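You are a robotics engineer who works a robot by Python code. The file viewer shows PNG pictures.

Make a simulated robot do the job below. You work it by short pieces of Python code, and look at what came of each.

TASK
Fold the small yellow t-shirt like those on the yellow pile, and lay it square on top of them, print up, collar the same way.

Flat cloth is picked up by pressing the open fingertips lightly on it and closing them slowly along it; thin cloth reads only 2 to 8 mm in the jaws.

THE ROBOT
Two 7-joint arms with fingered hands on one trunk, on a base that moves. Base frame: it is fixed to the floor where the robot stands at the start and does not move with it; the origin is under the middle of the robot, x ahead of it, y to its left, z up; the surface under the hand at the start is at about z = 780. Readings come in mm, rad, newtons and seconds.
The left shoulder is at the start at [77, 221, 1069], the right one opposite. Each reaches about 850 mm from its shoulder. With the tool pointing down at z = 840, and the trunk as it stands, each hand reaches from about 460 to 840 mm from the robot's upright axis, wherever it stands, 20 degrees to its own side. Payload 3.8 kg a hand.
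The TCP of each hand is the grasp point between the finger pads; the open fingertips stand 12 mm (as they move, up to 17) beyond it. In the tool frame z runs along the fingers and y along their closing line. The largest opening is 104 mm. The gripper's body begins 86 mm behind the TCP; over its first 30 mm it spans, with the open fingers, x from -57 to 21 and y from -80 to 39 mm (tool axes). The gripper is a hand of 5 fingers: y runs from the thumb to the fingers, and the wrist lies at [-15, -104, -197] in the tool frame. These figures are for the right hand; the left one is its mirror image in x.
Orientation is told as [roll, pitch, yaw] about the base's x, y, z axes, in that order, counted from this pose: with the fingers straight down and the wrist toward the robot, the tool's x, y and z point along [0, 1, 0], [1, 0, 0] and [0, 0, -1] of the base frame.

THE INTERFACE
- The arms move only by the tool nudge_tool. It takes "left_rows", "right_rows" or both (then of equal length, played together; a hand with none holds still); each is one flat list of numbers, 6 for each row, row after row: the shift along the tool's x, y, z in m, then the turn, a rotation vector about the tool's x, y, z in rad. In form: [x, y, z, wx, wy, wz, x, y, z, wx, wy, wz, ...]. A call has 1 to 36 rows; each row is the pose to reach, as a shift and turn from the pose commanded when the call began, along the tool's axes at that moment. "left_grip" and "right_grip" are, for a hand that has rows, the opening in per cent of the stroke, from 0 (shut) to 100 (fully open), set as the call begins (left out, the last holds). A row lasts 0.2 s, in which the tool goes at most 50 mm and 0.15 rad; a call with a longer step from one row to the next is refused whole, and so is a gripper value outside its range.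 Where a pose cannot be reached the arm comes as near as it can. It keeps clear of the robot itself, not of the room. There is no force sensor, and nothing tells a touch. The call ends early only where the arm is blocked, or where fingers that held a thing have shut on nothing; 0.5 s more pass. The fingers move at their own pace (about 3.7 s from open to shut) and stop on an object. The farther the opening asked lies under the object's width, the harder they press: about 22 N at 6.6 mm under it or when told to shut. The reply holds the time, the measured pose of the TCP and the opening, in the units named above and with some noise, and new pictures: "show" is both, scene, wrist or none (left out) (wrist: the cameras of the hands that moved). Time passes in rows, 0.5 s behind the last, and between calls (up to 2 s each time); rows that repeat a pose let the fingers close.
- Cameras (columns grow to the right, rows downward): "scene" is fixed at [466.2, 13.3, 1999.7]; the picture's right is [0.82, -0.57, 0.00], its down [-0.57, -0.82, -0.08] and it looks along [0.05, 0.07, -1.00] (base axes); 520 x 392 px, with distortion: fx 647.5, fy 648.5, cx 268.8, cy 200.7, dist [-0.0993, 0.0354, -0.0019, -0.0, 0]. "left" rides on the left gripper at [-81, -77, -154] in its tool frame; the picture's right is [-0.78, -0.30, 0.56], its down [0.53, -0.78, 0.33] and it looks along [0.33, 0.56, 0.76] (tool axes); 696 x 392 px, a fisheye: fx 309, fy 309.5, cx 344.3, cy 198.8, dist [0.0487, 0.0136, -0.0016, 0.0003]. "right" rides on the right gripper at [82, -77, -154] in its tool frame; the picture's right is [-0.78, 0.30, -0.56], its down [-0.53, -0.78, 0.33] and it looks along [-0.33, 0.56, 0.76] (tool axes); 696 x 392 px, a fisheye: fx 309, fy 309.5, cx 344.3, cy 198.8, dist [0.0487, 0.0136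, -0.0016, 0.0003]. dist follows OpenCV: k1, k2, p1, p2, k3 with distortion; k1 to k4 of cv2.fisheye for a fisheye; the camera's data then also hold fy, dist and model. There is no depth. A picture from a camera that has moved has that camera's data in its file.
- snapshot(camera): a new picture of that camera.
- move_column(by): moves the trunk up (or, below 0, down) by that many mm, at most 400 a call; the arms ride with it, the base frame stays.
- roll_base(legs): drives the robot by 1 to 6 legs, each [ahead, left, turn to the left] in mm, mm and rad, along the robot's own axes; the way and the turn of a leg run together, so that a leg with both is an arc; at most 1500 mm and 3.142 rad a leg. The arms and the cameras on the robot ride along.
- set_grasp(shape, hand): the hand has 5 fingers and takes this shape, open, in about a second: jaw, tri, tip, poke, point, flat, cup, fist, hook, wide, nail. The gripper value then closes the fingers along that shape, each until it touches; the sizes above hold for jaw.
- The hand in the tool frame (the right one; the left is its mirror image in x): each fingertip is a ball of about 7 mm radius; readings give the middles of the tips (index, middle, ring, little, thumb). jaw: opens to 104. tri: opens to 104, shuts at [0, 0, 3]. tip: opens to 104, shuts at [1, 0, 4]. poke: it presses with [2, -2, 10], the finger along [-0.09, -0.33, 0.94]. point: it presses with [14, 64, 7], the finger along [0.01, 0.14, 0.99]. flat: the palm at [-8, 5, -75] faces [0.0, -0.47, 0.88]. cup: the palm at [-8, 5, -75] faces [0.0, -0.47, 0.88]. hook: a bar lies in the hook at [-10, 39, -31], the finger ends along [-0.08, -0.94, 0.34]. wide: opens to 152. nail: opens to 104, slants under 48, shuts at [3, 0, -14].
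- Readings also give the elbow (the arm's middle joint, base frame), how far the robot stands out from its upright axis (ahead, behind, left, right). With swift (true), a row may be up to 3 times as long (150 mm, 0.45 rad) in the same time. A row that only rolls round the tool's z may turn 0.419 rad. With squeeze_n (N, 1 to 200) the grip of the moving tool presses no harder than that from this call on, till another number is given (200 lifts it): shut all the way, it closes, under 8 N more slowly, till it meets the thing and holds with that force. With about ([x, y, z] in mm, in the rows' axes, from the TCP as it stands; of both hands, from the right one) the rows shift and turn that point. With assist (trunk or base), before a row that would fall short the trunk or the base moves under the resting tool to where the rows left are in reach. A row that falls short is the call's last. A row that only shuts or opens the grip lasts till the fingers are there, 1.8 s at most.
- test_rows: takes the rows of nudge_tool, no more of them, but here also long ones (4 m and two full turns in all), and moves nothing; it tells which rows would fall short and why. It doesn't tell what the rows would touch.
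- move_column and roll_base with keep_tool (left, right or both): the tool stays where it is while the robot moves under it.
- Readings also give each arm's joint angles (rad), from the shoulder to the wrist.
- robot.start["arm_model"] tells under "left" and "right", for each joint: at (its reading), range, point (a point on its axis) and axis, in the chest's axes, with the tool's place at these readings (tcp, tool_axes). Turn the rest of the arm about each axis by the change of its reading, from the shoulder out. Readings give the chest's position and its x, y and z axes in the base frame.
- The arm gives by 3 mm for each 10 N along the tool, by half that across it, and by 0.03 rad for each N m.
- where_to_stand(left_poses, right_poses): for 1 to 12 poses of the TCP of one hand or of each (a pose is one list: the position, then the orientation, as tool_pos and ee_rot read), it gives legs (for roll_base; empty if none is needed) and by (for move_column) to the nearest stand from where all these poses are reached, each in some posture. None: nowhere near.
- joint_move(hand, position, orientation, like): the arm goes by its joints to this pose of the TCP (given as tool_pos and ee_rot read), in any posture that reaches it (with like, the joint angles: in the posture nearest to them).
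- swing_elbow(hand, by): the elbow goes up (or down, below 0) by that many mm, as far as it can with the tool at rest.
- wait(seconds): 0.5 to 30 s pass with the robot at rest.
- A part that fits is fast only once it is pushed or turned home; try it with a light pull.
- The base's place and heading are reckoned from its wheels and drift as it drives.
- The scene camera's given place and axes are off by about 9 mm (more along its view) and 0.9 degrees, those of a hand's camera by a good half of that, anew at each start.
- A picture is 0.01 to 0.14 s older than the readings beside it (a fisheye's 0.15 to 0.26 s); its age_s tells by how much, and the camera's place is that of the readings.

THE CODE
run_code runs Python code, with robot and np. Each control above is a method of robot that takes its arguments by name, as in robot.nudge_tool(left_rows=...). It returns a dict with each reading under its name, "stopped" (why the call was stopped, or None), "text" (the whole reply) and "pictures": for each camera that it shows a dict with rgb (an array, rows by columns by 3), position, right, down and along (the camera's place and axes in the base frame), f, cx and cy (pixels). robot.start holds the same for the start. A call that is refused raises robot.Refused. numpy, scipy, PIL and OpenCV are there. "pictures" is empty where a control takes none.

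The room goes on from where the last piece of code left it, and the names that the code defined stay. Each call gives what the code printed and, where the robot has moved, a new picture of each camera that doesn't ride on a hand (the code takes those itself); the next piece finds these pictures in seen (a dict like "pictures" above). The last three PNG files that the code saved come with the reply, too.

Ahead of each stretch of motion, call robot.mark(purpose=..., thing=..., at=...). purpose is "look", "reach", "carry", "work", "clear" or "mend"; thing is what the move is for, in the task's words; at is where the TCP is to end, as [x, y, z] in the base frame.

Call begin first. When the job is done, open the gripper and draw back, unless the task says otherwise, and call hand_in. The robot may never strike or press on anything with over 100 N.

Request:
begin()

```text
The code runs in /workdir/runs/start0.
time_s: 0.0
left_tool_pos: [499.8, 258.1, 1006.2]
left_ee_rot: [-0.003, 0.005, -0.004]
left_finger_gap: 103.7
left_shape: jaw
left_fingertips: [[-6.6, 57.9, 3.4], [11.3, 59.1, 3.5], [27.2, 59.6, -0.1], [43.3, 57.0, -18.4], [0.3, -58.8, 2.4]]
left_joint angles: [1.293, 1.119, -0.548, 2.14, 1.178, -1.714, 0.752]
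left_elbow: [212.0, 476.9, 1021.9]
right_tool_pos: [458.7, -179.4, 1020.2]
right_ee_rot: [0.002, 0.005, -0.009]
right_finger_gap: 103.7
right_shape: jaw
right_fingertips: [[6.0, 58.0, 2.5], [-10.6, 58.7, 3.6], [-27.4, 60.0, -0.2], [-43.2, 56.9, -18.9], [-0.3, -58.8, 2.1]]
right_joint angles: [1.792, 1.091, -1.035, 2.271, 1.311, -1.71, 1.091]
right_elbow: [234.0, -468.0, 1082.0]
trunk travel left (down, up): [-156.0, 300.0]
robot x, y, heading: [-0.6, -0.8, 0.002]
stands out: [580.0, 320.0, 560.0, 540.0]
chest position: [38.1, 0.3, 1078.6]
chest axes: [[0.9723, 0.0, -0.2337], [0.0, 1.0, 0.0], [0.2337, 0.0, 0.9723]]
at 0 s; pictures: scene
```

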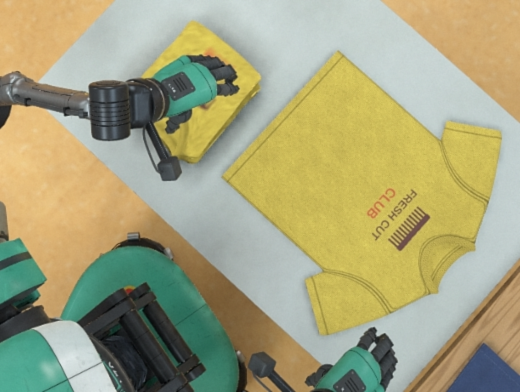

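```python
import numpy as np, cv2
from PIL import Image
print(robot.start.keys())
for k,v in robot.start.items():
    if k not in('pictures',): print(k, v)
P={}
for c in ['scene','left','right']:
    r=robot.snapshot(camera=c)
    p=r['pictures'][c]; P[c]=p
    print(c,{k:v for k,v in p.items() if k!='rgb'})
    im=Image.fromarray(p['rgb']); s=3 if c=='scene' else 2
    im.resize((im.width*s,im.height*s),Image.LANCZOS).save(c+'.png')
```

```text
dict_keys(['stopped', 'text', 'time_s', 'left_tool_pos', 'left_ee_rot', 'left_finger_gap', 'left_shape', 'left_fingertips', 'left_joint angles', 'left_elbow', 'right_tool_pos', 'right_ee_rot', 'right_finger_gap', 'right_shape', 'right_fingertips', 'right_joint angles', 'right_elbow', 'trunk travel left (down, up)', 'robot x, y, heading', 'stands out', 'chest position', 'chest axes', 'pictures', 'arm_model'])
stopped None
text time_s: 0.0
left_tool_pos: [499.8, 258.1, 1006.2]
left_ee_rot: [-0.003, 0.005, -0.004]
left_finger_gap: 103.7
left_shape: jaw
left_fingertips: [[-6.6, 57.9, 3.4], [11.3, 59.1, 3.5], [27.2, 59.6, -0.1], [43.3, 57.0, -18.4], [0.3, -58.8, 2.4]]
left_joint angles: [1.293, 1.119, -0.548, 2.14, 1.178, -1.714, 0.752]
left_elbow: [212.0, 476.9, 1021.9]
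right_tool_pos: [458.7, -179.4, 1020.2]
right_ee_rot: [0.002, 0.005, -0.009]
right_finger_gap: 103.7
right_shape: jaw
right_fingertips: [[6.0, 58.0, 2.5], [-10.6, 58.7, 3.6], [-27.4, 60.0, -0.2], [-43.2, 56.9, -18.9], [-0.3, -58.8, 2.1]]
right_joint angles: [1.792, 1.091, -1.035, 2.271, 1.311, -1.71, 1.091]
right_elbow: [234.0, -468.0, 1082.0]
trunk travel left (down, up): [-156.0, 300.0]
robot x, y, heading: [-0.6, -0.8, 0.002]
stands out: [580.0, 320.0, 560.0, 540.0]
chest position: [38.1, 0.3, 1078.6]
chest axes: [[0.9723, 0.0, -0.2337], [0.0, 1.0, 0.0], [0.2337, 0.0, 0.9723]]
time_s 0.0
left_tool_pos [499.8, 258.1, 1006.2]
left_ee_rot [-0.003, 0.005, -0.004]
left_finger_gap 103.7
left_shape jaw
left_fingertips [[-6.6, 57.9, 3.4], [11.3, 59.1, 3.5], [27.2, 59.6, -0.1], [43.3, 57.0, -18.4], [0.3, -58.8, 2.4]]
left_joint angles [1.293, 1.119, -0.548, 2.14, 1.178, -1.714, 0.752]
left_elbow [212.0, 476.9, 1021.9]
right_tool_pos [458.7, -179.4, 1020.2]
right_ee_rot [0.002, 0.005, -0.009]
right_finger_gap 103.7
right_shape jaw
right_fingertips [[6.0, 58.0, 2.5], [-10.6, 58.7, 3.6], [-27.4, 60.0, -0.2], [-43.2, 56.9, -18.9], [-0.3, -58.8, 2.1]]
right_joint angles [1.792, 1.091, -1.035, 2.271, 1.311, -1.71, 1.091]
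right_elbow [234.0, -468.0, 1082.0]
trunk travel left (down, up) [-156.0, 300.0]
robot x, y, heading [-0.6, -0.8, 0.002]
stands out [580.0, 320.0, 560.0, 540.0]
chest position [38.1, 0.3, 1078.6]
chest axes [[0.9723, 0.0, -0.2337], [0.0, 1.0, 0.0], [0.2337, 0.0, 0.9723]]
arm_model {'left': {'at': [1.29311, 1.11945, -0.54873, 2.14047, 1.17897, -1.71356, 0.75311], 'range': [[-1.15192, 2.96706], [-0.40143, 2.56563], [-2.56563, 2.56563], [0.03491, 2.51327], [-2.86234, 2.86234], [-2.00713, 2.00713], [-3.00197, 3.00197]], 'point': [[39.6, 152.1, 0.2], [39.6, 221.1, 0.2], [76.4, 299.9, -10.3], [182.4, 477.1, -14.2], [240.6, 424.9, 61.8], [318.8, 273.9, 206.1], [361.1, 273.7, 170.9]], 'axis': [[0.0, -1.0, 0.0], [0.2739, 0.0, 0.9618], [-0.4195, -0.8999, 0.1194], [0.5955, -0.3721, -0.712], [-0.3507, 0.6769, -0.6471], [-0.4405, -0.7291, -0.5239], [-0.7681, 0.004, 0.6403]], 'slides': [False, False, False, False, False, False, False], 'tcp': [465.4, 258.0, 37.9], 'tool_axes': [[0.0036, 1.0, -0.002], [0.9736, -0.003, 0.2281], [0.2281, -0.0028, -0.9736]]}, 'right': {'at': [1.79298, 1.09066, -1.03533, 2.27067, 1.31004, -1.71077, 1.09066], 'range': [[-1.15192, 2.96706], [-0.40143, 2.56563], [-2.56563, 2.56563], [0.03491, 2.51327], [-2.86234, 2.86234], [-2.00713, 2.00713], [-3.00197, 3.00197]], 'point': [[39.6, -152.1, 0.2], [39.6, -221.1, 0.2], [79.1, -298.8, 9.1], [189.9, -468.4, 49.6], [232.3, -389.0, 111.2], [275.3, -193.8, 210.2], [317.6, -194.1, 175.0]], 'axis': [[0.0, -1.0, 0.0], [0.2206, 0.0, -0.9754], [0.4505, -0.887, 0.1019], [-0.6311, -0.2357, 0.739], [0.1928, 0.8752, 0.4437], [0.5633, -0.469, 0.6802], [0.7687, -0.0045, -0.6396]], 'slides': [False, False, False, False, False, False, False], 'tcp': [422.3, -179.6, 42.1], 'tool_axes': [[0.0085, 1.0, 0.0033], [0.9734, -0.0091, 0.229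], [0.229, 0.0012, -0.9734]]}}
scene {'position': array([ 466.2,   13.3, 1999.7]), 'right': array([ 0.8183, -0.5749,  0.    ]), 'down': array([-0.5729, -0.8155, -0.0822]), 'along': array([ 0.0472,  0.0672, -0.9966]), 'f': 647.5, 'cx': 268.8, 'cy': 200.7, 'fy': 648.5, 'dist': array([-0.0993,  0.0354, -0.0019, -0.    ,  0.    ]), 'model': 'radial', 'age_s': 0.088}
left {'position': array([ 422.7,  178.5, 1161.3]), 'right': array([-0.3013, -0.7764, -0.5535]), 'down': array([-0.7768,  0.5365, -0.3297]), 'along': array([ 0.5529,  0.3307, -0.7648]), 'f': 309.0, 'cx': 344.3, 'cy': 198.8, 'fy': 309.5, 'dist': array([ 0.0487,  0.0136, -0.0016,  0.0003]), 'model': 'fisheye', 'age_s': 0.235}
right {'position': array([ 383.6,  -98. , 1175. ]), 'right': array([ 0.2913, -0.7798,  0.5542]), 'down': array([-0.7831, -0.5271, -0.3301]), 'along': array([ 0.5494, -0.3378, -0.7641]), 'f': 309.0, 'cx': 344.3, 'cy': 198.8, 'fy': 309.5, 'dist': array([ 0.0487,  0.0136, -0.0016,  0.0003]), 'model': 'fisheye', 'age_s': 0.191}
at 0 s; pictures: scene.png, left.png, right.png
```

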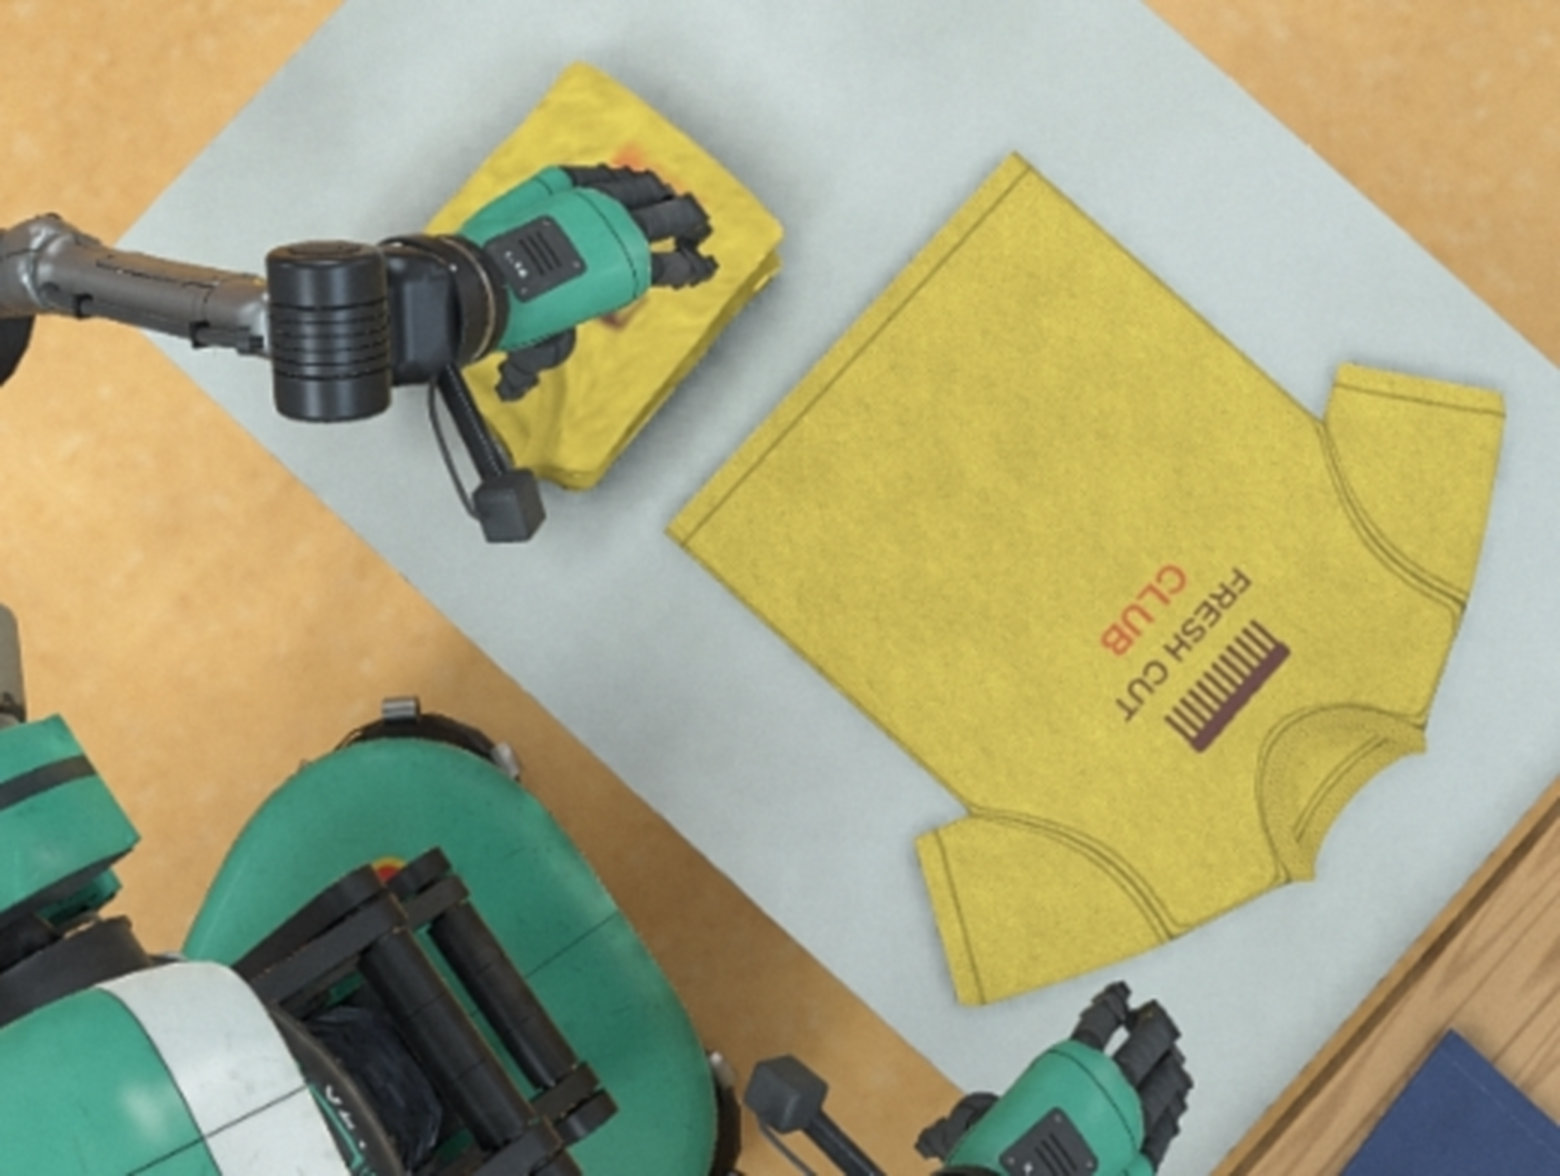

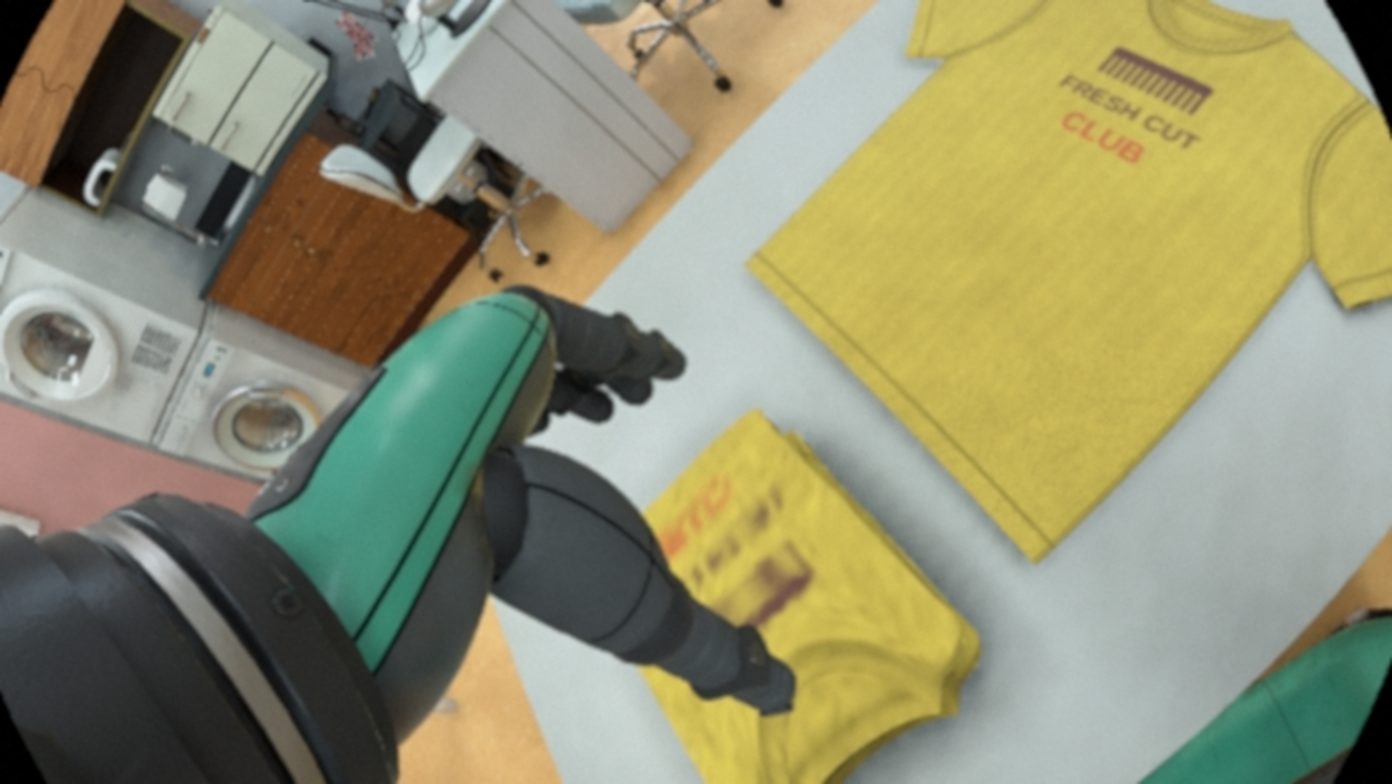

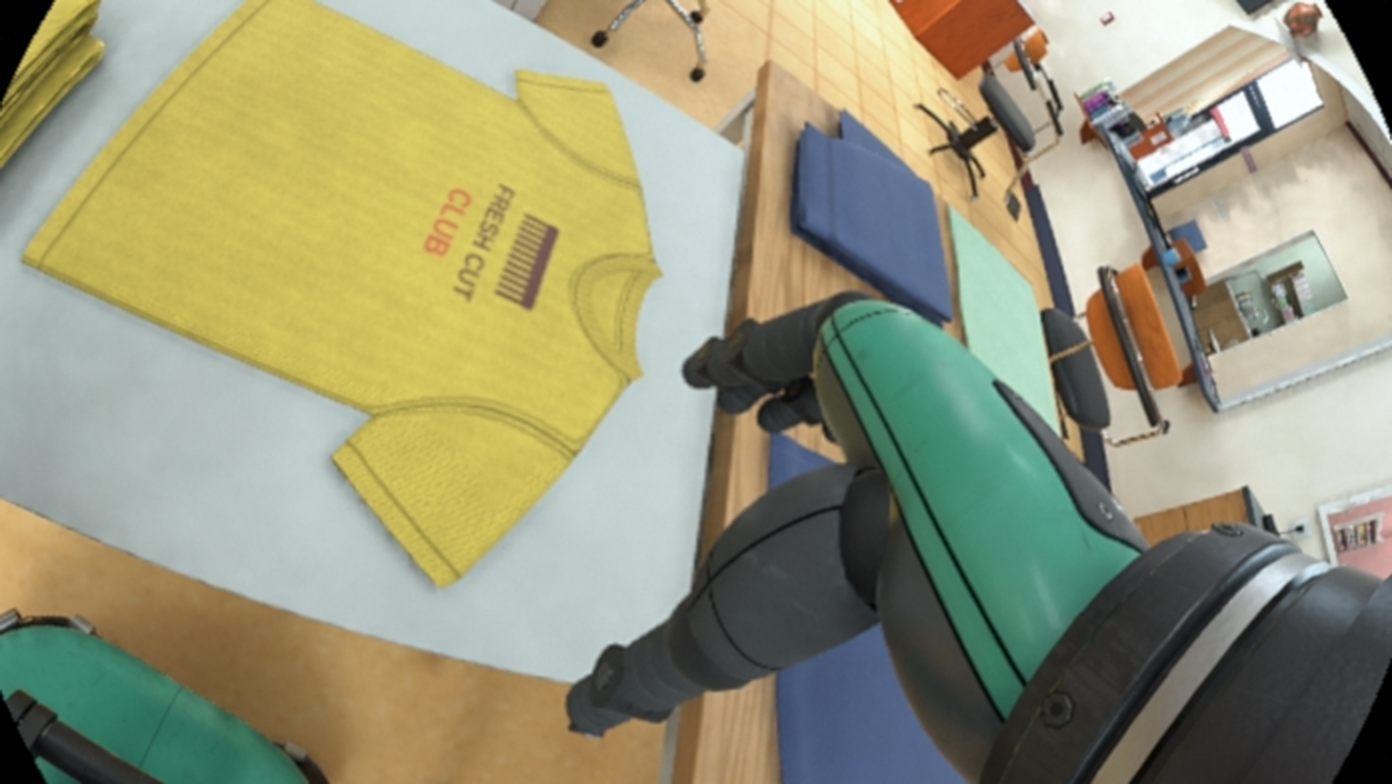

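```python
from PIL import ImageDraw
def proj(p,X):
    X=np.asarray(X,float); d=X-p['position']
    x=d@p['right']; y=d@p['down']; z=d@p['along']
    k=p['dist']
    if p['model']=='fisheye':
        r=np.hypot(x,y); th=np.arctan2(r,z)
        td=th*(1+k[0]*th**2+k[1]*th**4+k[2]*th**6+k[3]*th**8)
        s=td/np.maximum(r,1e-9); u=x*s; v=y*s
    else:
        a=x/z;b=y/z;r2=a*a+b*b
        f=1+k[0]*r2+k[1]*r2**2+k[4]*r2**3
        u=a*f+2*k[2]*a*b+k[3]*(r2+2*a*a); v=b*f+k[2]*(r2+2*b*b)+2*k[3]*a*b
    return np.stack([u*p['f']+p['cx'],v*p['fy']+p['cy']],-1)
def ray(p,uv):
    K=np.array([[p['f'],0,p['cx']],[0,p['fy'],p['cy']],[0,0,1]])
    k=p['dist']
    if p['model']=='fisheye':
        u=(uv[0]-p['cx'])/p['f']; v=(uv[1]-p['cy'])/p['fy']; td=np.hypot(u,v); th=td
        for _ in range(30): th=td/(1+k[0]*th**2+k[1]*th**4+k[2]*th**6+k[3]*th**8)
        d=np.sin(th)*(u*p['right']+v*p['down'])/max(td,1e-9)+np.cos(th)*p['along']
    else:
        a,b=cv2.undistortPoints(np.array([[uv]],float),K,k)[0,0]
        d=a*p['right']+b*p['down']+p['along']
    return d/np.linalg.norm(d)
def hit(p,uv,z=780):
    d=ray(p,uv); return p['position']+d*(z-p['position'][2])/d[2]
def tri(obs):
    A=np.zeros((3,3));b=np.zeros(3)
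    for p,uv in obs:
        d=ray(p,uv);M=np.eye(3)-np.outer(d,d);A+=M;b+=M@p['position']
    X=np.linalg.solve(A,b)
    return X,[np.round(proj(p,X)-uv,1) for p,uv in obs]
def ortho(p,z=780,xr=(300,1000),yr=(-400,560),s=1.5,grid=50,name=None):
    xs=np.arange(xr[1],xr[0],-1/s); ys=np.arange(yr[1],yr[0],-1/s)
    Y,X=np.meshgrid(ys,xs)
    uv=proj(p,np.stack([X,Y,np.full_like(X,z)],-1)).astype(np.float32)
    o=cv2.remap(p['rgb'],uv[...,0],uv[...,1],cv2.INTER_CUBIC)
    im=Image.fromarray(o); d=ImageDraw.Draw(im,'RGBA')
    if grid:
        for x in range(int(np.ceil(xr[0]/grid))*grid,xr[1]+1,grid):
            v=(xr[1]-x)*s; d.line([(0,v),(im.width,v)],fill=(0,0,255,50)); d.text((2,v+1),str(x),fill=(200,0,0,255))
        for y in range(int(np.ceil(yr[0]/grid))*grid,yr[1]+1,grid):
            u=(yr[1]-y)*s; d.line([(u,0),(u,im.height)],fill=(0,0,255,50)); d.text((u+2,2),str(y),fill=(200,0,0,255))
    if name: im.save(name)
    return im
P0=dict(P)
for c in P: ortho(P[c],name='o_'+c+'.png')
```

```text
at 0 s; pictures: o_scene.png, o_left.png, o_right.png
```

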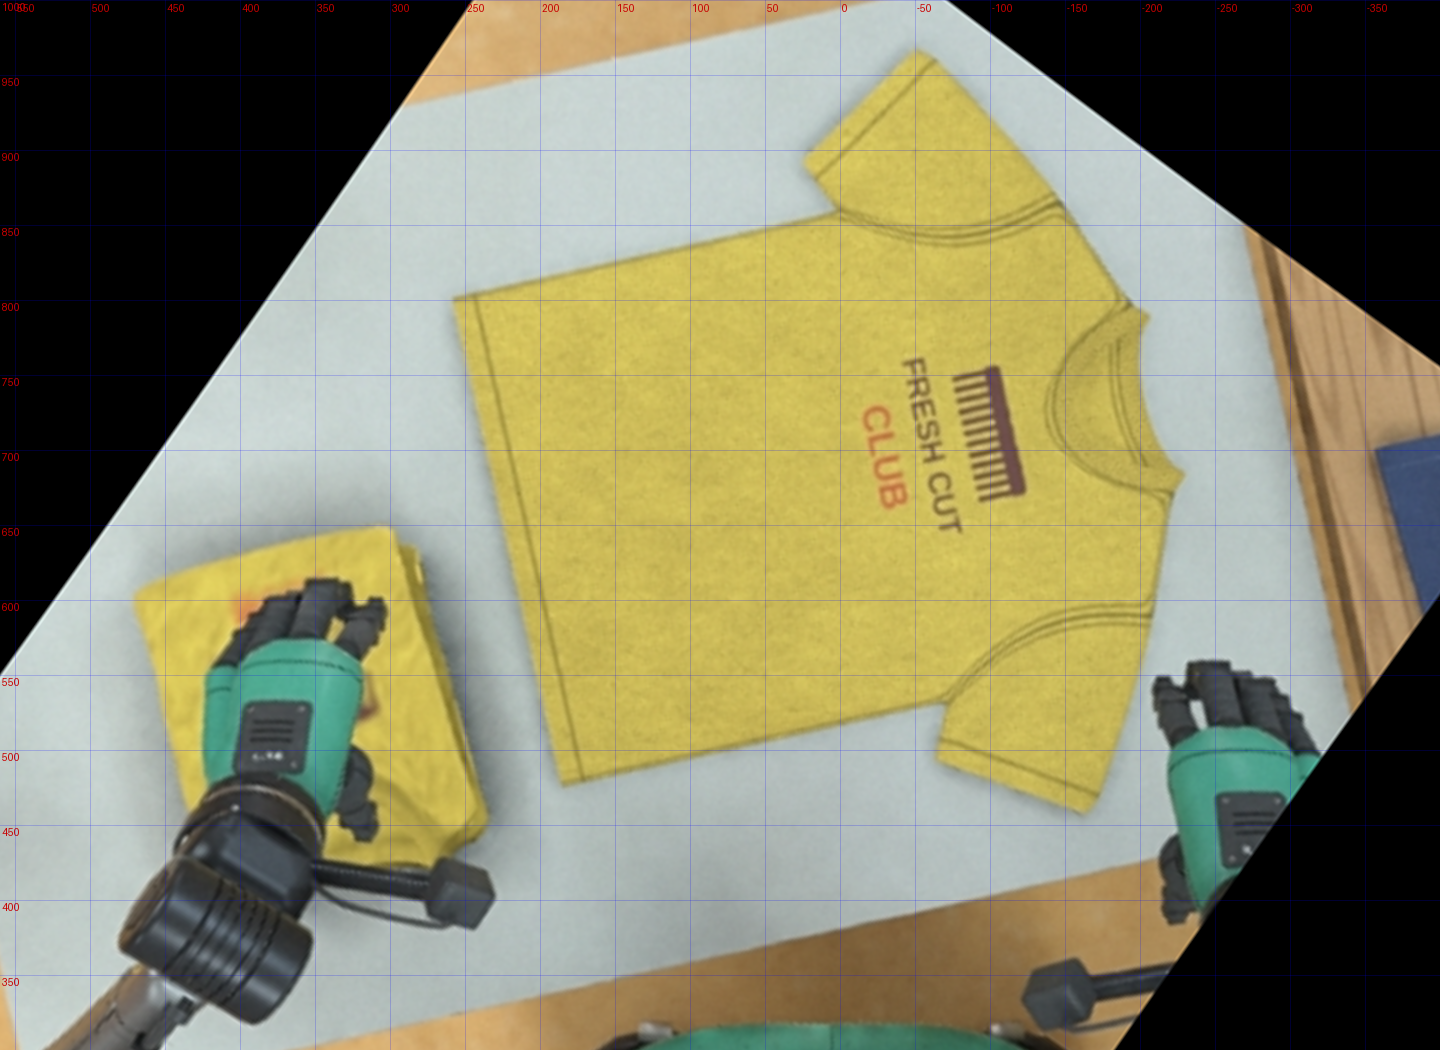

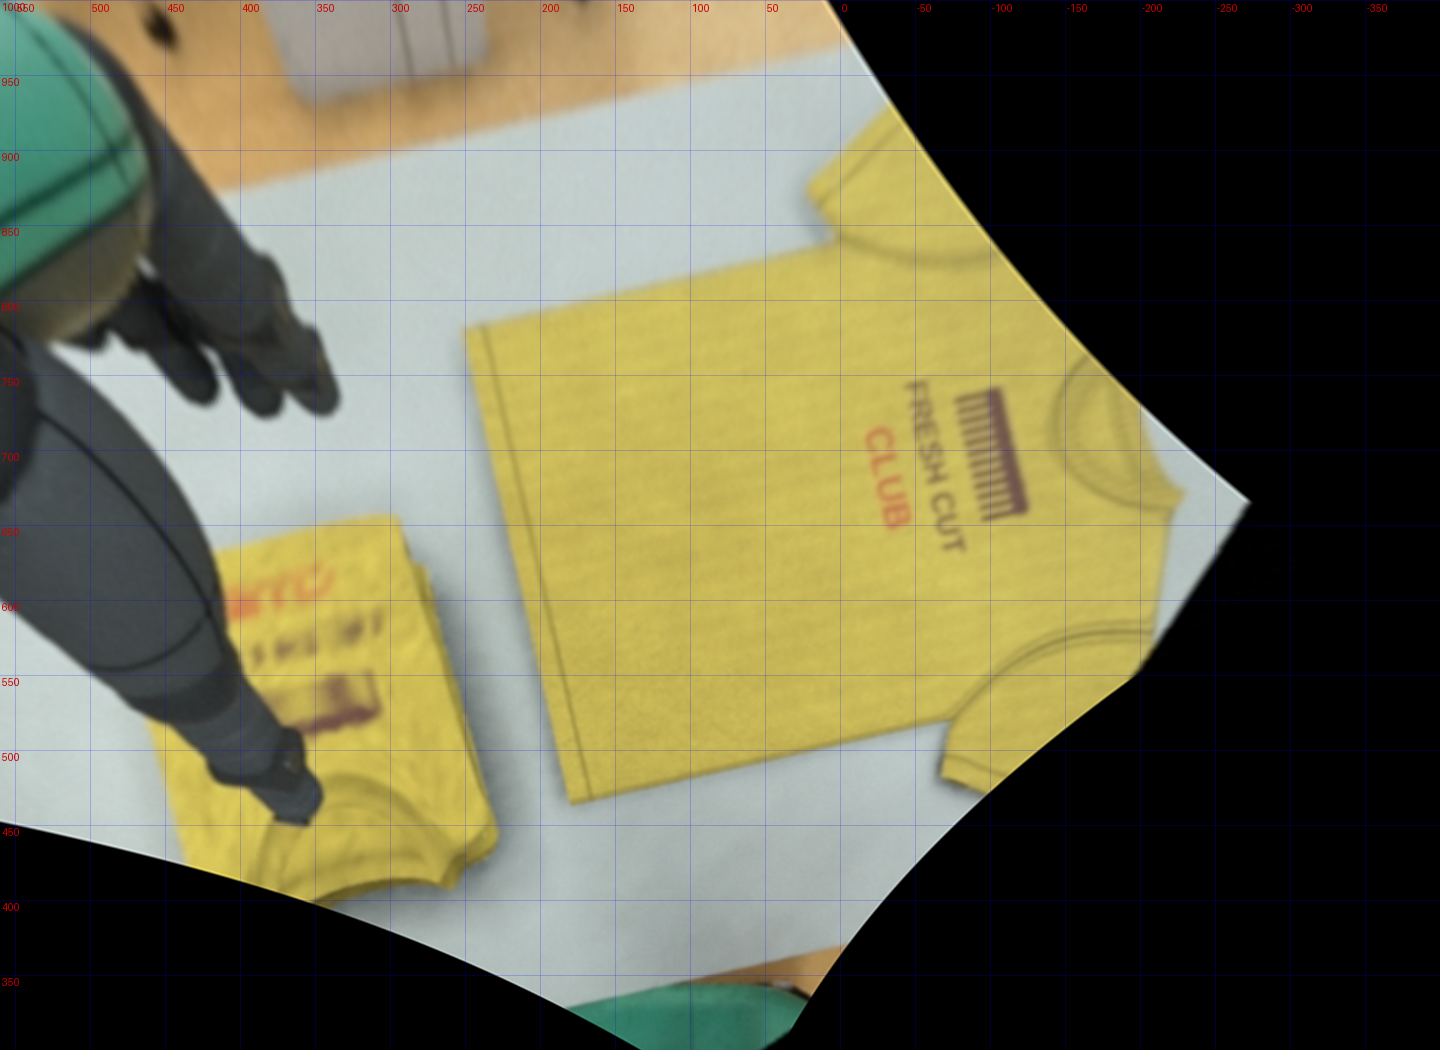

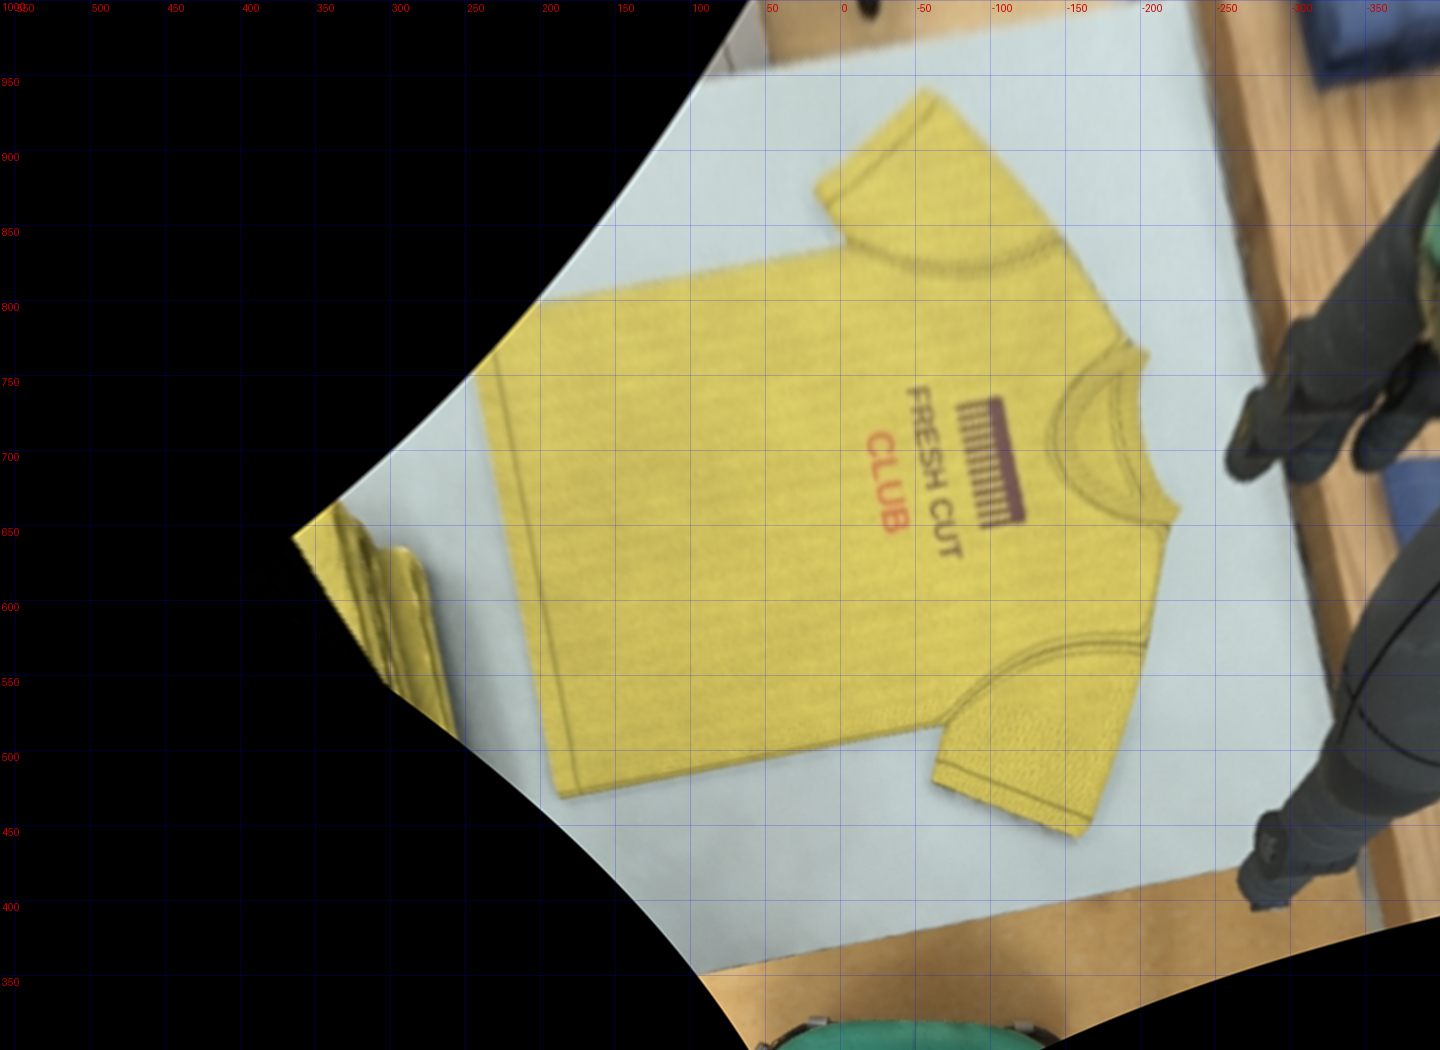

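```python
def snap(c,n=6):
    acc=None
    for i in range(n):
        p=robot.snapshot(camera=c)['pictures'][c]
        acc=p['rgb'].astype(float) if acc is None else acc+p['rgb']
    p=dict(p); p['rgb']=np.clip(acc/n+.5,0,255).astype(np.uint8); return p
def crop(p,box,s,name=None):
    im=Image.fromarray(p['rgb']).crop(box); im=im.resize((im.width*s,im.height*s),Image.BICUBIC)
    if name: im.save(name)
    return im
P0={c:snap(c) for c in ['scene','left','right']}
crop(P0['left'],(300,180,560,392),5,'a.png')
crop(P0['right'],(0,0,180,160),7,'b.png')
crop(P0['right'],(140,100,360,310),6,'c.png')
```

```text
at 0 s; pictures: a.png, b.png, c.png
```

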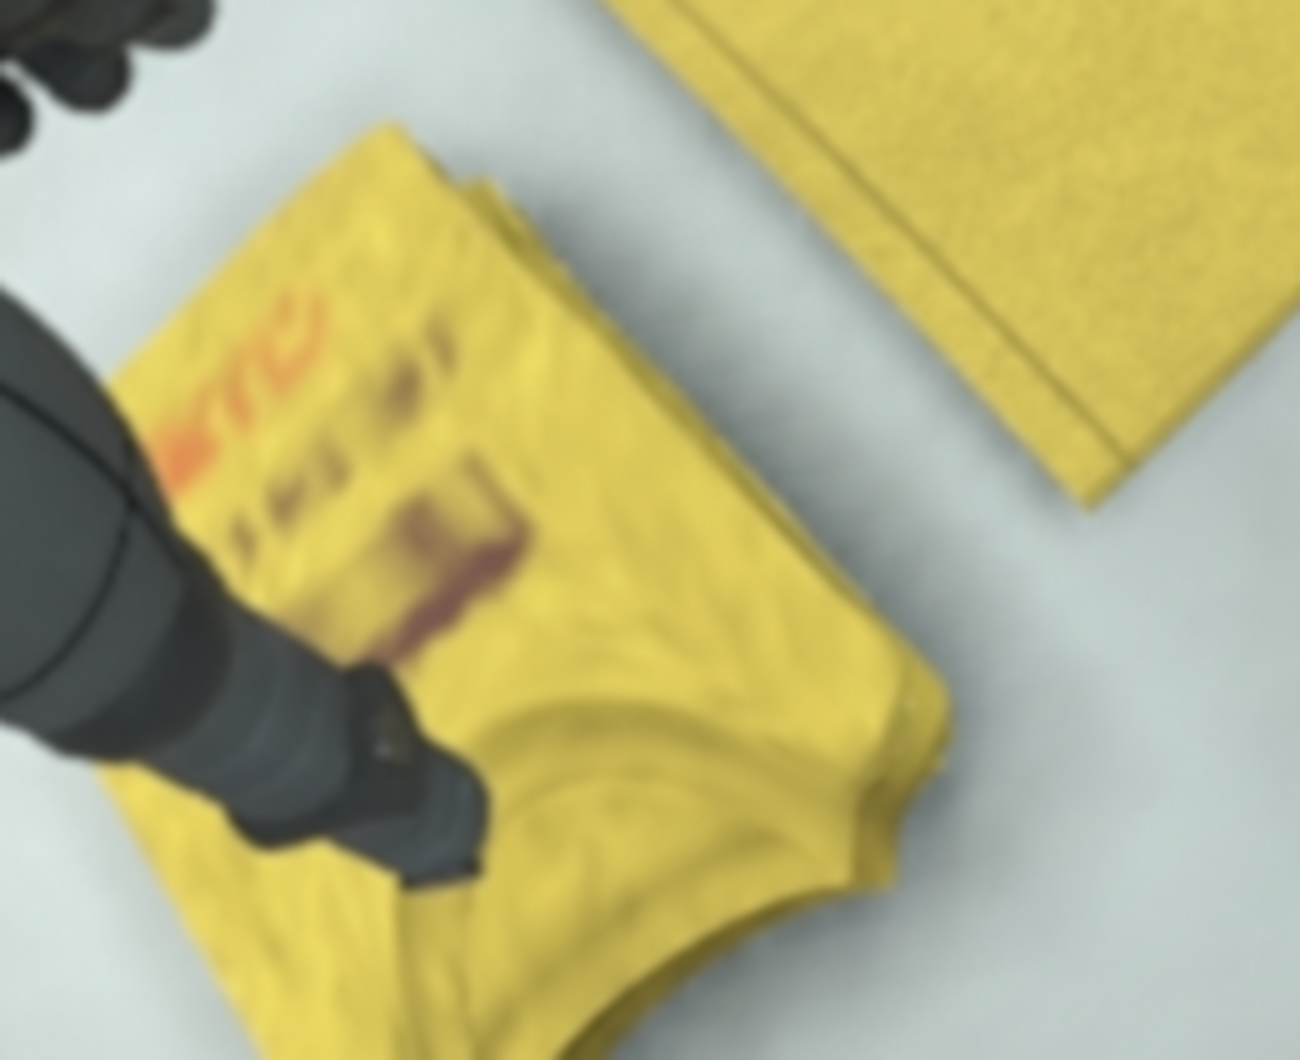

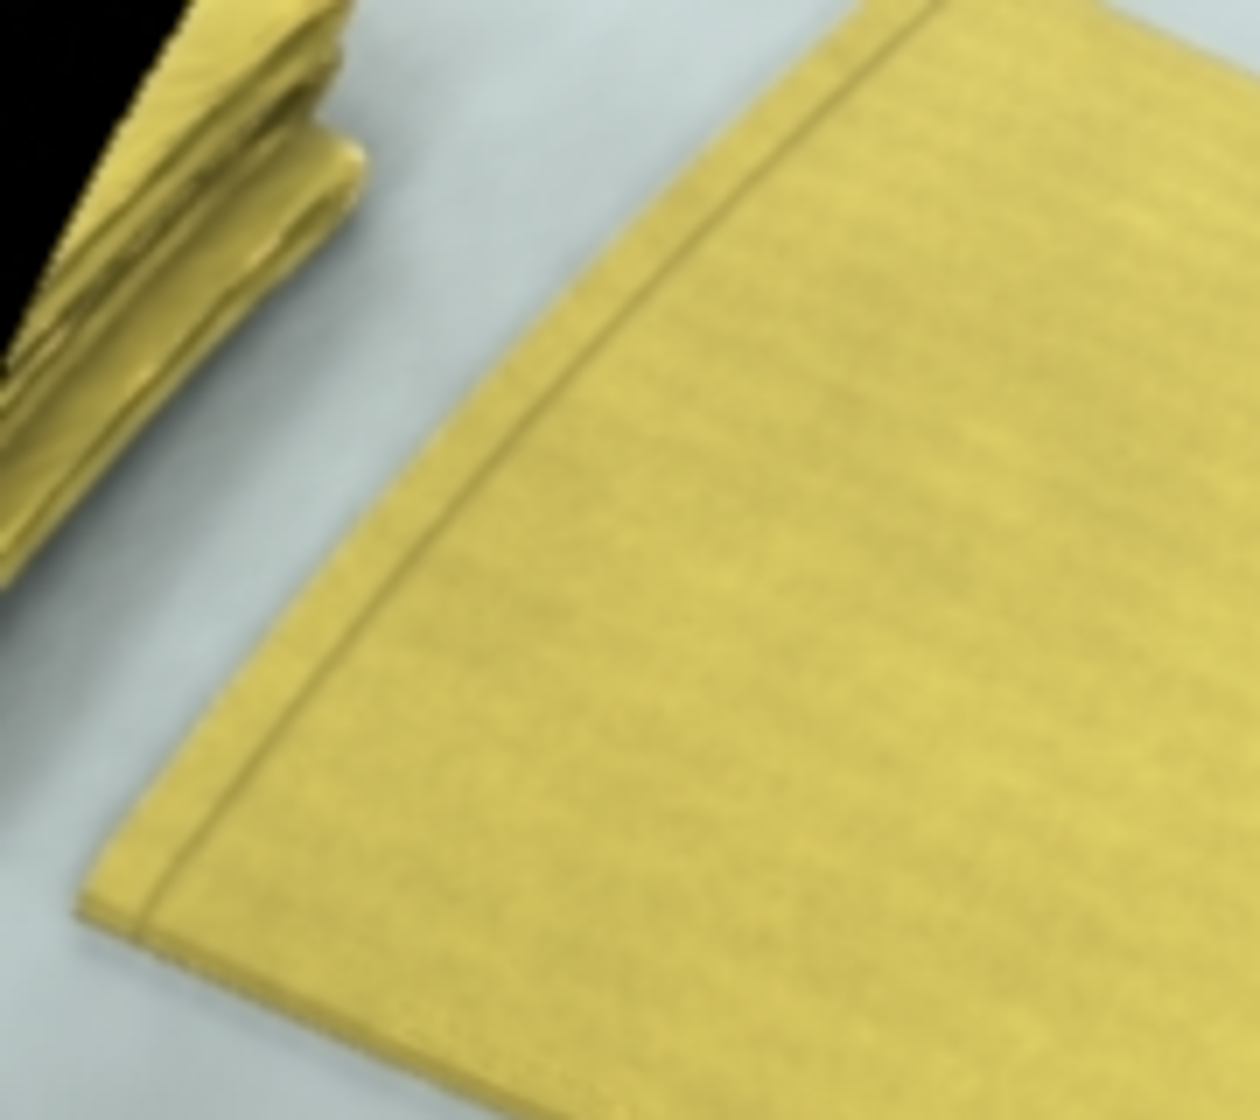

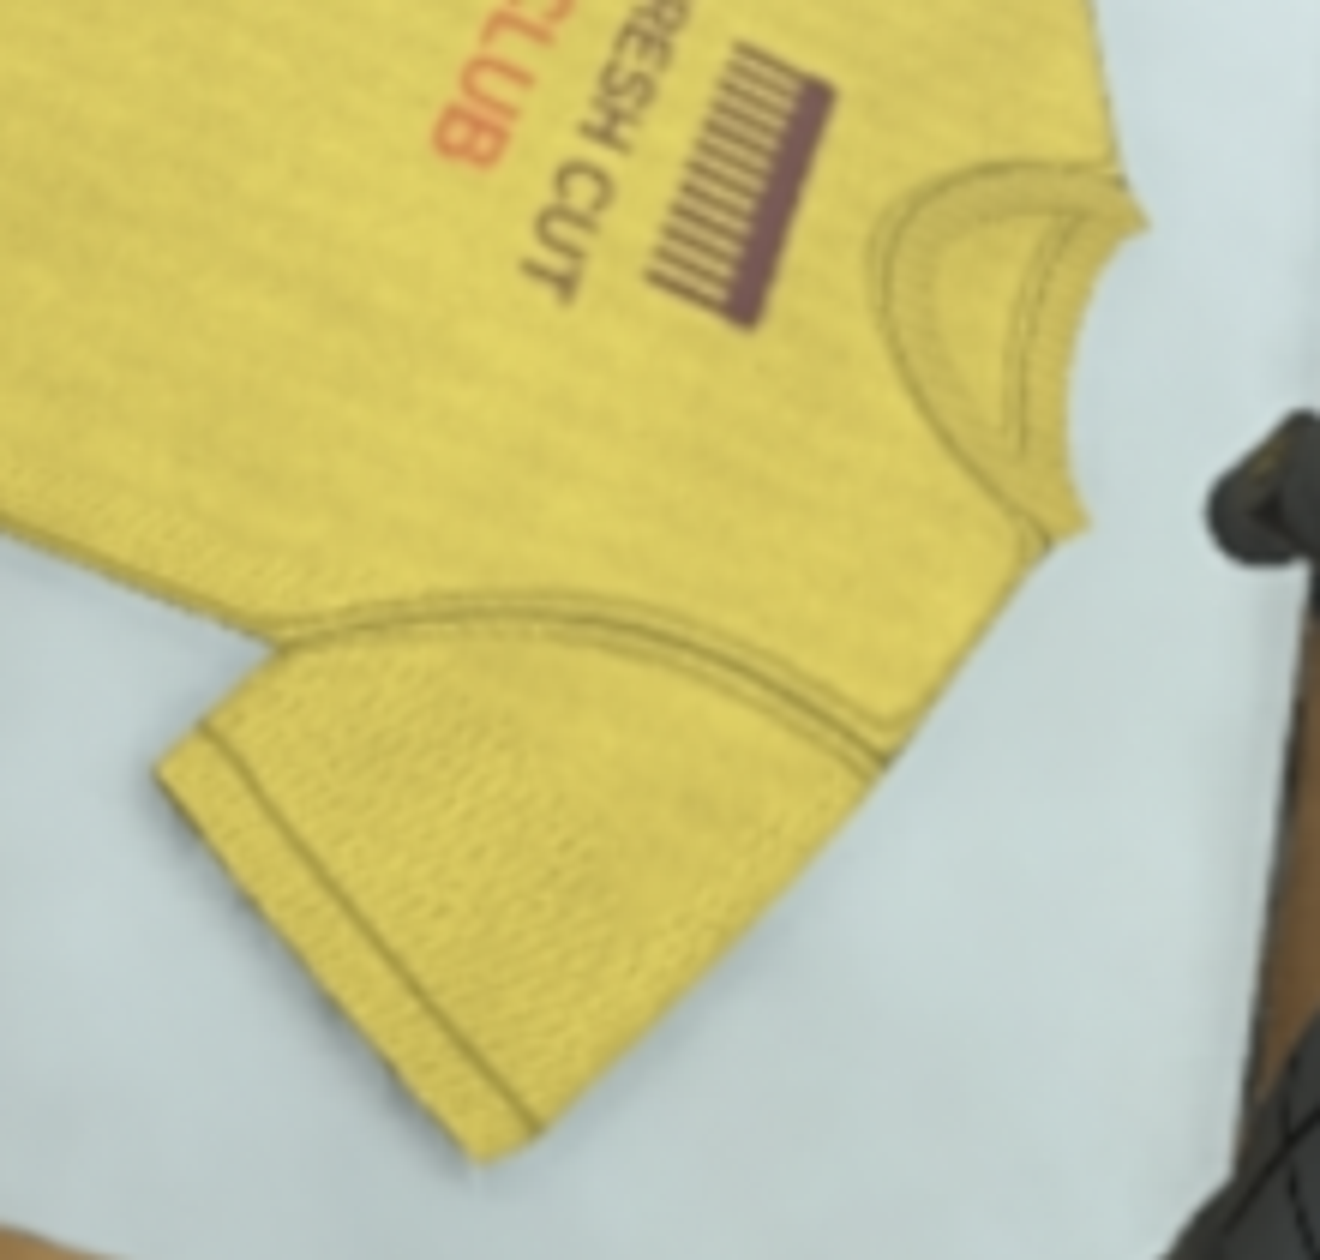

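```python
from scipy.optimize import least_squares
from scipy.spatial.transform import Rotation as Rot
O={c:np.array(ortho(P0[c],grid=0)).astype(np.float32) for c in P0}
def o2w(u,v,z=780): return np.array([1000-v/1.5,560-u/1.5,z])
feats={'hemN':((563,786),(570,804),(558,798)),'hemF':((453,298),(463,328),None),
'pitN':((945,700),(950,719),(943,723)),'pitF':((838,210),(836,241),(846,243)),
'cuffN1':((935,758),(938,777),(931,781)),'cuffN2':((1086,815),None,(1080,838)),
'cuffF1':((802,160),(806,187),(813,190)),'cuffF2':((918,48),None,(926,86)),
'neckN':((1186,474),(1186,491),(1181,510)),'neckF':((1150,316),None,(1150,353)),
'comb1':((995,370),(998,390),(998,400)),'comb2':((1020,490),(1023,510),(1021,519)),
'C':((876,415),(879,437),(880,441)),'B':((893,497),(897,518),(895,522)),'T':((950,525),(954,545),(951,552)),
'shN':((1150,612),(1153,630),(1146,642)),'shF':((1060,203),None,(1062,240))}
obs={}
def nrm(a): 
    g=cv2.GaussianBlur(a,(0,0),2.0); return g
for n,(s,l,r) in feats.items():
    ob={'scene':proj(P0['scene'],o2w(*s))}
    T=nrm(O['scene'])[s[1]-22:s[1]+23,s[0]-22:s[0]+23]
    for c,q in(('left',l),('right',r)):
        if q is None: continue
        W=nrm(O[c])[q[1]-30:q[1]+31,q[0]-30:q[0]+31]
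        m=cv2.matchTemplate(W,T,cv2.TM_CCOEFF_NORMED); j,i=np.unravel_index(m.argmax(),m.shape)
        qq=(q[0]+i-8,q[1]+j-8); print(n,c,q,qq,round(float(m.max()),2))
        ob[c]=proj(P0[c],o2w(*qq))
    obs[n]=ob
    if 'left' in ob and 'right' in ob: print('   LR',*tri([(P0['left'],ob['left']),(P0['right'],ob['right'])]))
for side in['left','right']:
    R=Rot.from_euler('xyz',robot.start[side+'_ee_rot']).as_matrix()@np.array([[0,1,0],[1,0,0],[0,0,-1.]]).T
    tips=np.array(robot.start[side+'_fingertips'])@R.T+robot.start[side+'_tool_pos']
    print(side,np.round(proj(P0[side],tips)*2),np.round(proj(P0['scene'],tips)*3))
```

```text
hemN left (570, 804) (np.int64(571), np.int64(805)) 0.99
hemN right (558, 798) (np.int64(566), np.int64(794)) 0.81
   LR [465.99159239 178.82375667 785.8604662 ] [array([-1. , -2.7]), array([-2. ,  1.8])]
hemF left (463, 328) (np.int64(463), np.int64(330)) 0.98
pitN left (950, 719) (np.int64(948), np.int64(719)) 0.97
pitN right (943, 723) (np.int64(942), np.int64(723)) 0.99
   LR [517.92281511 -68.44980737 784.67576398] [array([0.6, 1.1]), array([ 0.7, -0.9])]
pitF left (836, 241) (np.int64(840), np.int64(238)) 0.94
pitF right (846, 243) (np.int64(850), np.int64(243)) 0.97
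   LR [850.74829491  -4.21722488 770.1518019 ] [array([0.3, 0.5]), array([ 0.3, -0.4])]
cuffN1 left (938, 777) (np.int64(938), np.int64(775)) 0.91
cuffN1 right (931, 781) (np.int64(932), np.int64(780)) 0.97
   LR [480.72261734 -61.90124091 784.60193314] [array([0.8, 1.4]), array([ 0.9, -1.2])]
cuffN2 right (1080, 838) (np.int64(1079), np.int64(839)) 0.99
cuffF1 left (806, 187) (np.int64(804), np.int64(188)) 0.97
cuffF1 right (813, 190) (np.int64(813), np.int64(189)) 0.97
   LR [884.69341649  20.58131658 771.46062263] [array([0., 0.]), array([-0., -0.])]
cuffF2 right (926, 86) (np.int64(925), np.int64(87)) 0.97
neckN left (1186, 491) (np.int64(1186), np.int64(493)) 0.99
neckN right (1181, 510) (np.int64(1182), np.int64(508)) 1.0
   LR [ 667.43253806 -229.53429719  778.43397363] [array([1.4, 2.3]), array([ 1.5, -2. ])]
neckF right (1150, 353) (np.int64(1150), np.int64(355)) 1.0
comb1 left (998, 390) (np.int64(997), np.int64(391)) 0.98
comb1 right (998, 400) (np.int64(998), np.int64(400)) 0.98
   LR [ 738.74626817 -105.50716701  777.21365451] [array([0.7, 1.2]), array([ 0.8, -1. ])]
comb2 left (1023, 510) (np.int64(1022), np.int64(509)) 0.99
comb2 right (1021, 519) (np.int64(1020), np.int64(518)) 0.99
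   LR [ 657.86413031 -120.24381962  779.72662373] [array([0.9, 1.5]), array([ 1. , -1.3])]
C left (879, 437) (np.int64(879), np.int64(437)) 0.94
C right (880, 441) (np.int64(880), np.int64(441)) 0.96
   LR [708.43627968 -26.32556799 778.58903759] [array([0.3, 0.6]), array([ 0.4, -0.5])]
B left (897, 518) (np.int64(897), np.int64(517)) 0.95
B right (895, 522) (np.int64(895), np.int64(522)) 0.97
   LR [652.95491473 -36.78911169 781.10430421] [array([0.5, 0.9]), array([ 0.6, -0.8])]
T left (954, 545) (np.int64(954), np.int64(544)) 0.94
T right (951, 552) (np.int64(951), np.int64(550)) 0.96
   LR [634.3824632  -74.14941066 781.59858314] [array([0.6, 1.1]), array([ 0.7, -1. ])]
shN left (1153, 630) (np.int64(1145), np.int64(622)) 0.22
shN right (1146, 642) (np.int64(1145), np.int64(641)) 0.99
   LR [ 581.43604632 -205.76952138  774.69117991] [array([2.2, 3.5]), array([ 2.2, -3.1])]
shF right (1062, 240) (np.int64(1062), np.int64(240)) 0.99
left [[663. 360.]
 [625. 385.]
 [587. 403.]
 [524. 416.]
 [759. 694.]] [[688. 287.]
 [671. 259.]
 [654. 232.]
 [629. 200.]
 [496. 402.]]
right [[719. 363.]
 [752. 388.]
 [792. 406.]
 [856. 419.]
 [620. 699.]] [[1103. 1009.]
 [1123. 1036.]
 [1145. 1063.]
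 [1165. 1099.]
 [ 919. 1154.]]
at 0 s; pictures: none, as the robot has not moved
```

```python
R0=np.array([[0,1,0],[1,0,0],[0,0,-1.]]).T
def Rm(rpy): return Rot.from_euler('xyz',rpy).as_matrix()@R0
def tipsW(st,side): return np.array(st[side+'_fingertips'])@Rm(st[side+'_ee_rot']).T+st[side+'_tool_pos']
def cropmark(p,box,s,pts,rad=7):
    im=crop(p,box,s); d=ImageDraw.Draw(im)
    for X in pts:
        uv=(proj(p,X)-box[:2]+.5)*s; r=rad/np.linalg.norm(X-p['position'])*p['f']*s
        d.ellipse([uv[0]-r,uv[1]-r,uv[0]+r,uv[1]+r],outline=(255,0,0))
    return im
def hcat(ims,name):
    W=sum(i.width for i in ims);H=max(i.height for i in ims);o=Image.new('RGB',(W,H));x=0
    for i in ims:o.paste(i,(x,0));x+=i.width
    o.save(name)
st=robot.start
hcat([cropmark(P0['scene'],(150,45,250,145),8,tipsW(st,'left')),cropmark(P0['scene'],(300,310,400,392),8,tipsW(st,'right'))],'a.png')
hcat([cropmark(P0['left'],(240,140,420,370),4,tipsW(st,'left')),cropmark(P0['right'],(270,140,450,380),4,tipsW(st,'right'))],'b.png')
```

```text
at 0 s; pictures: a.png, b.png
```

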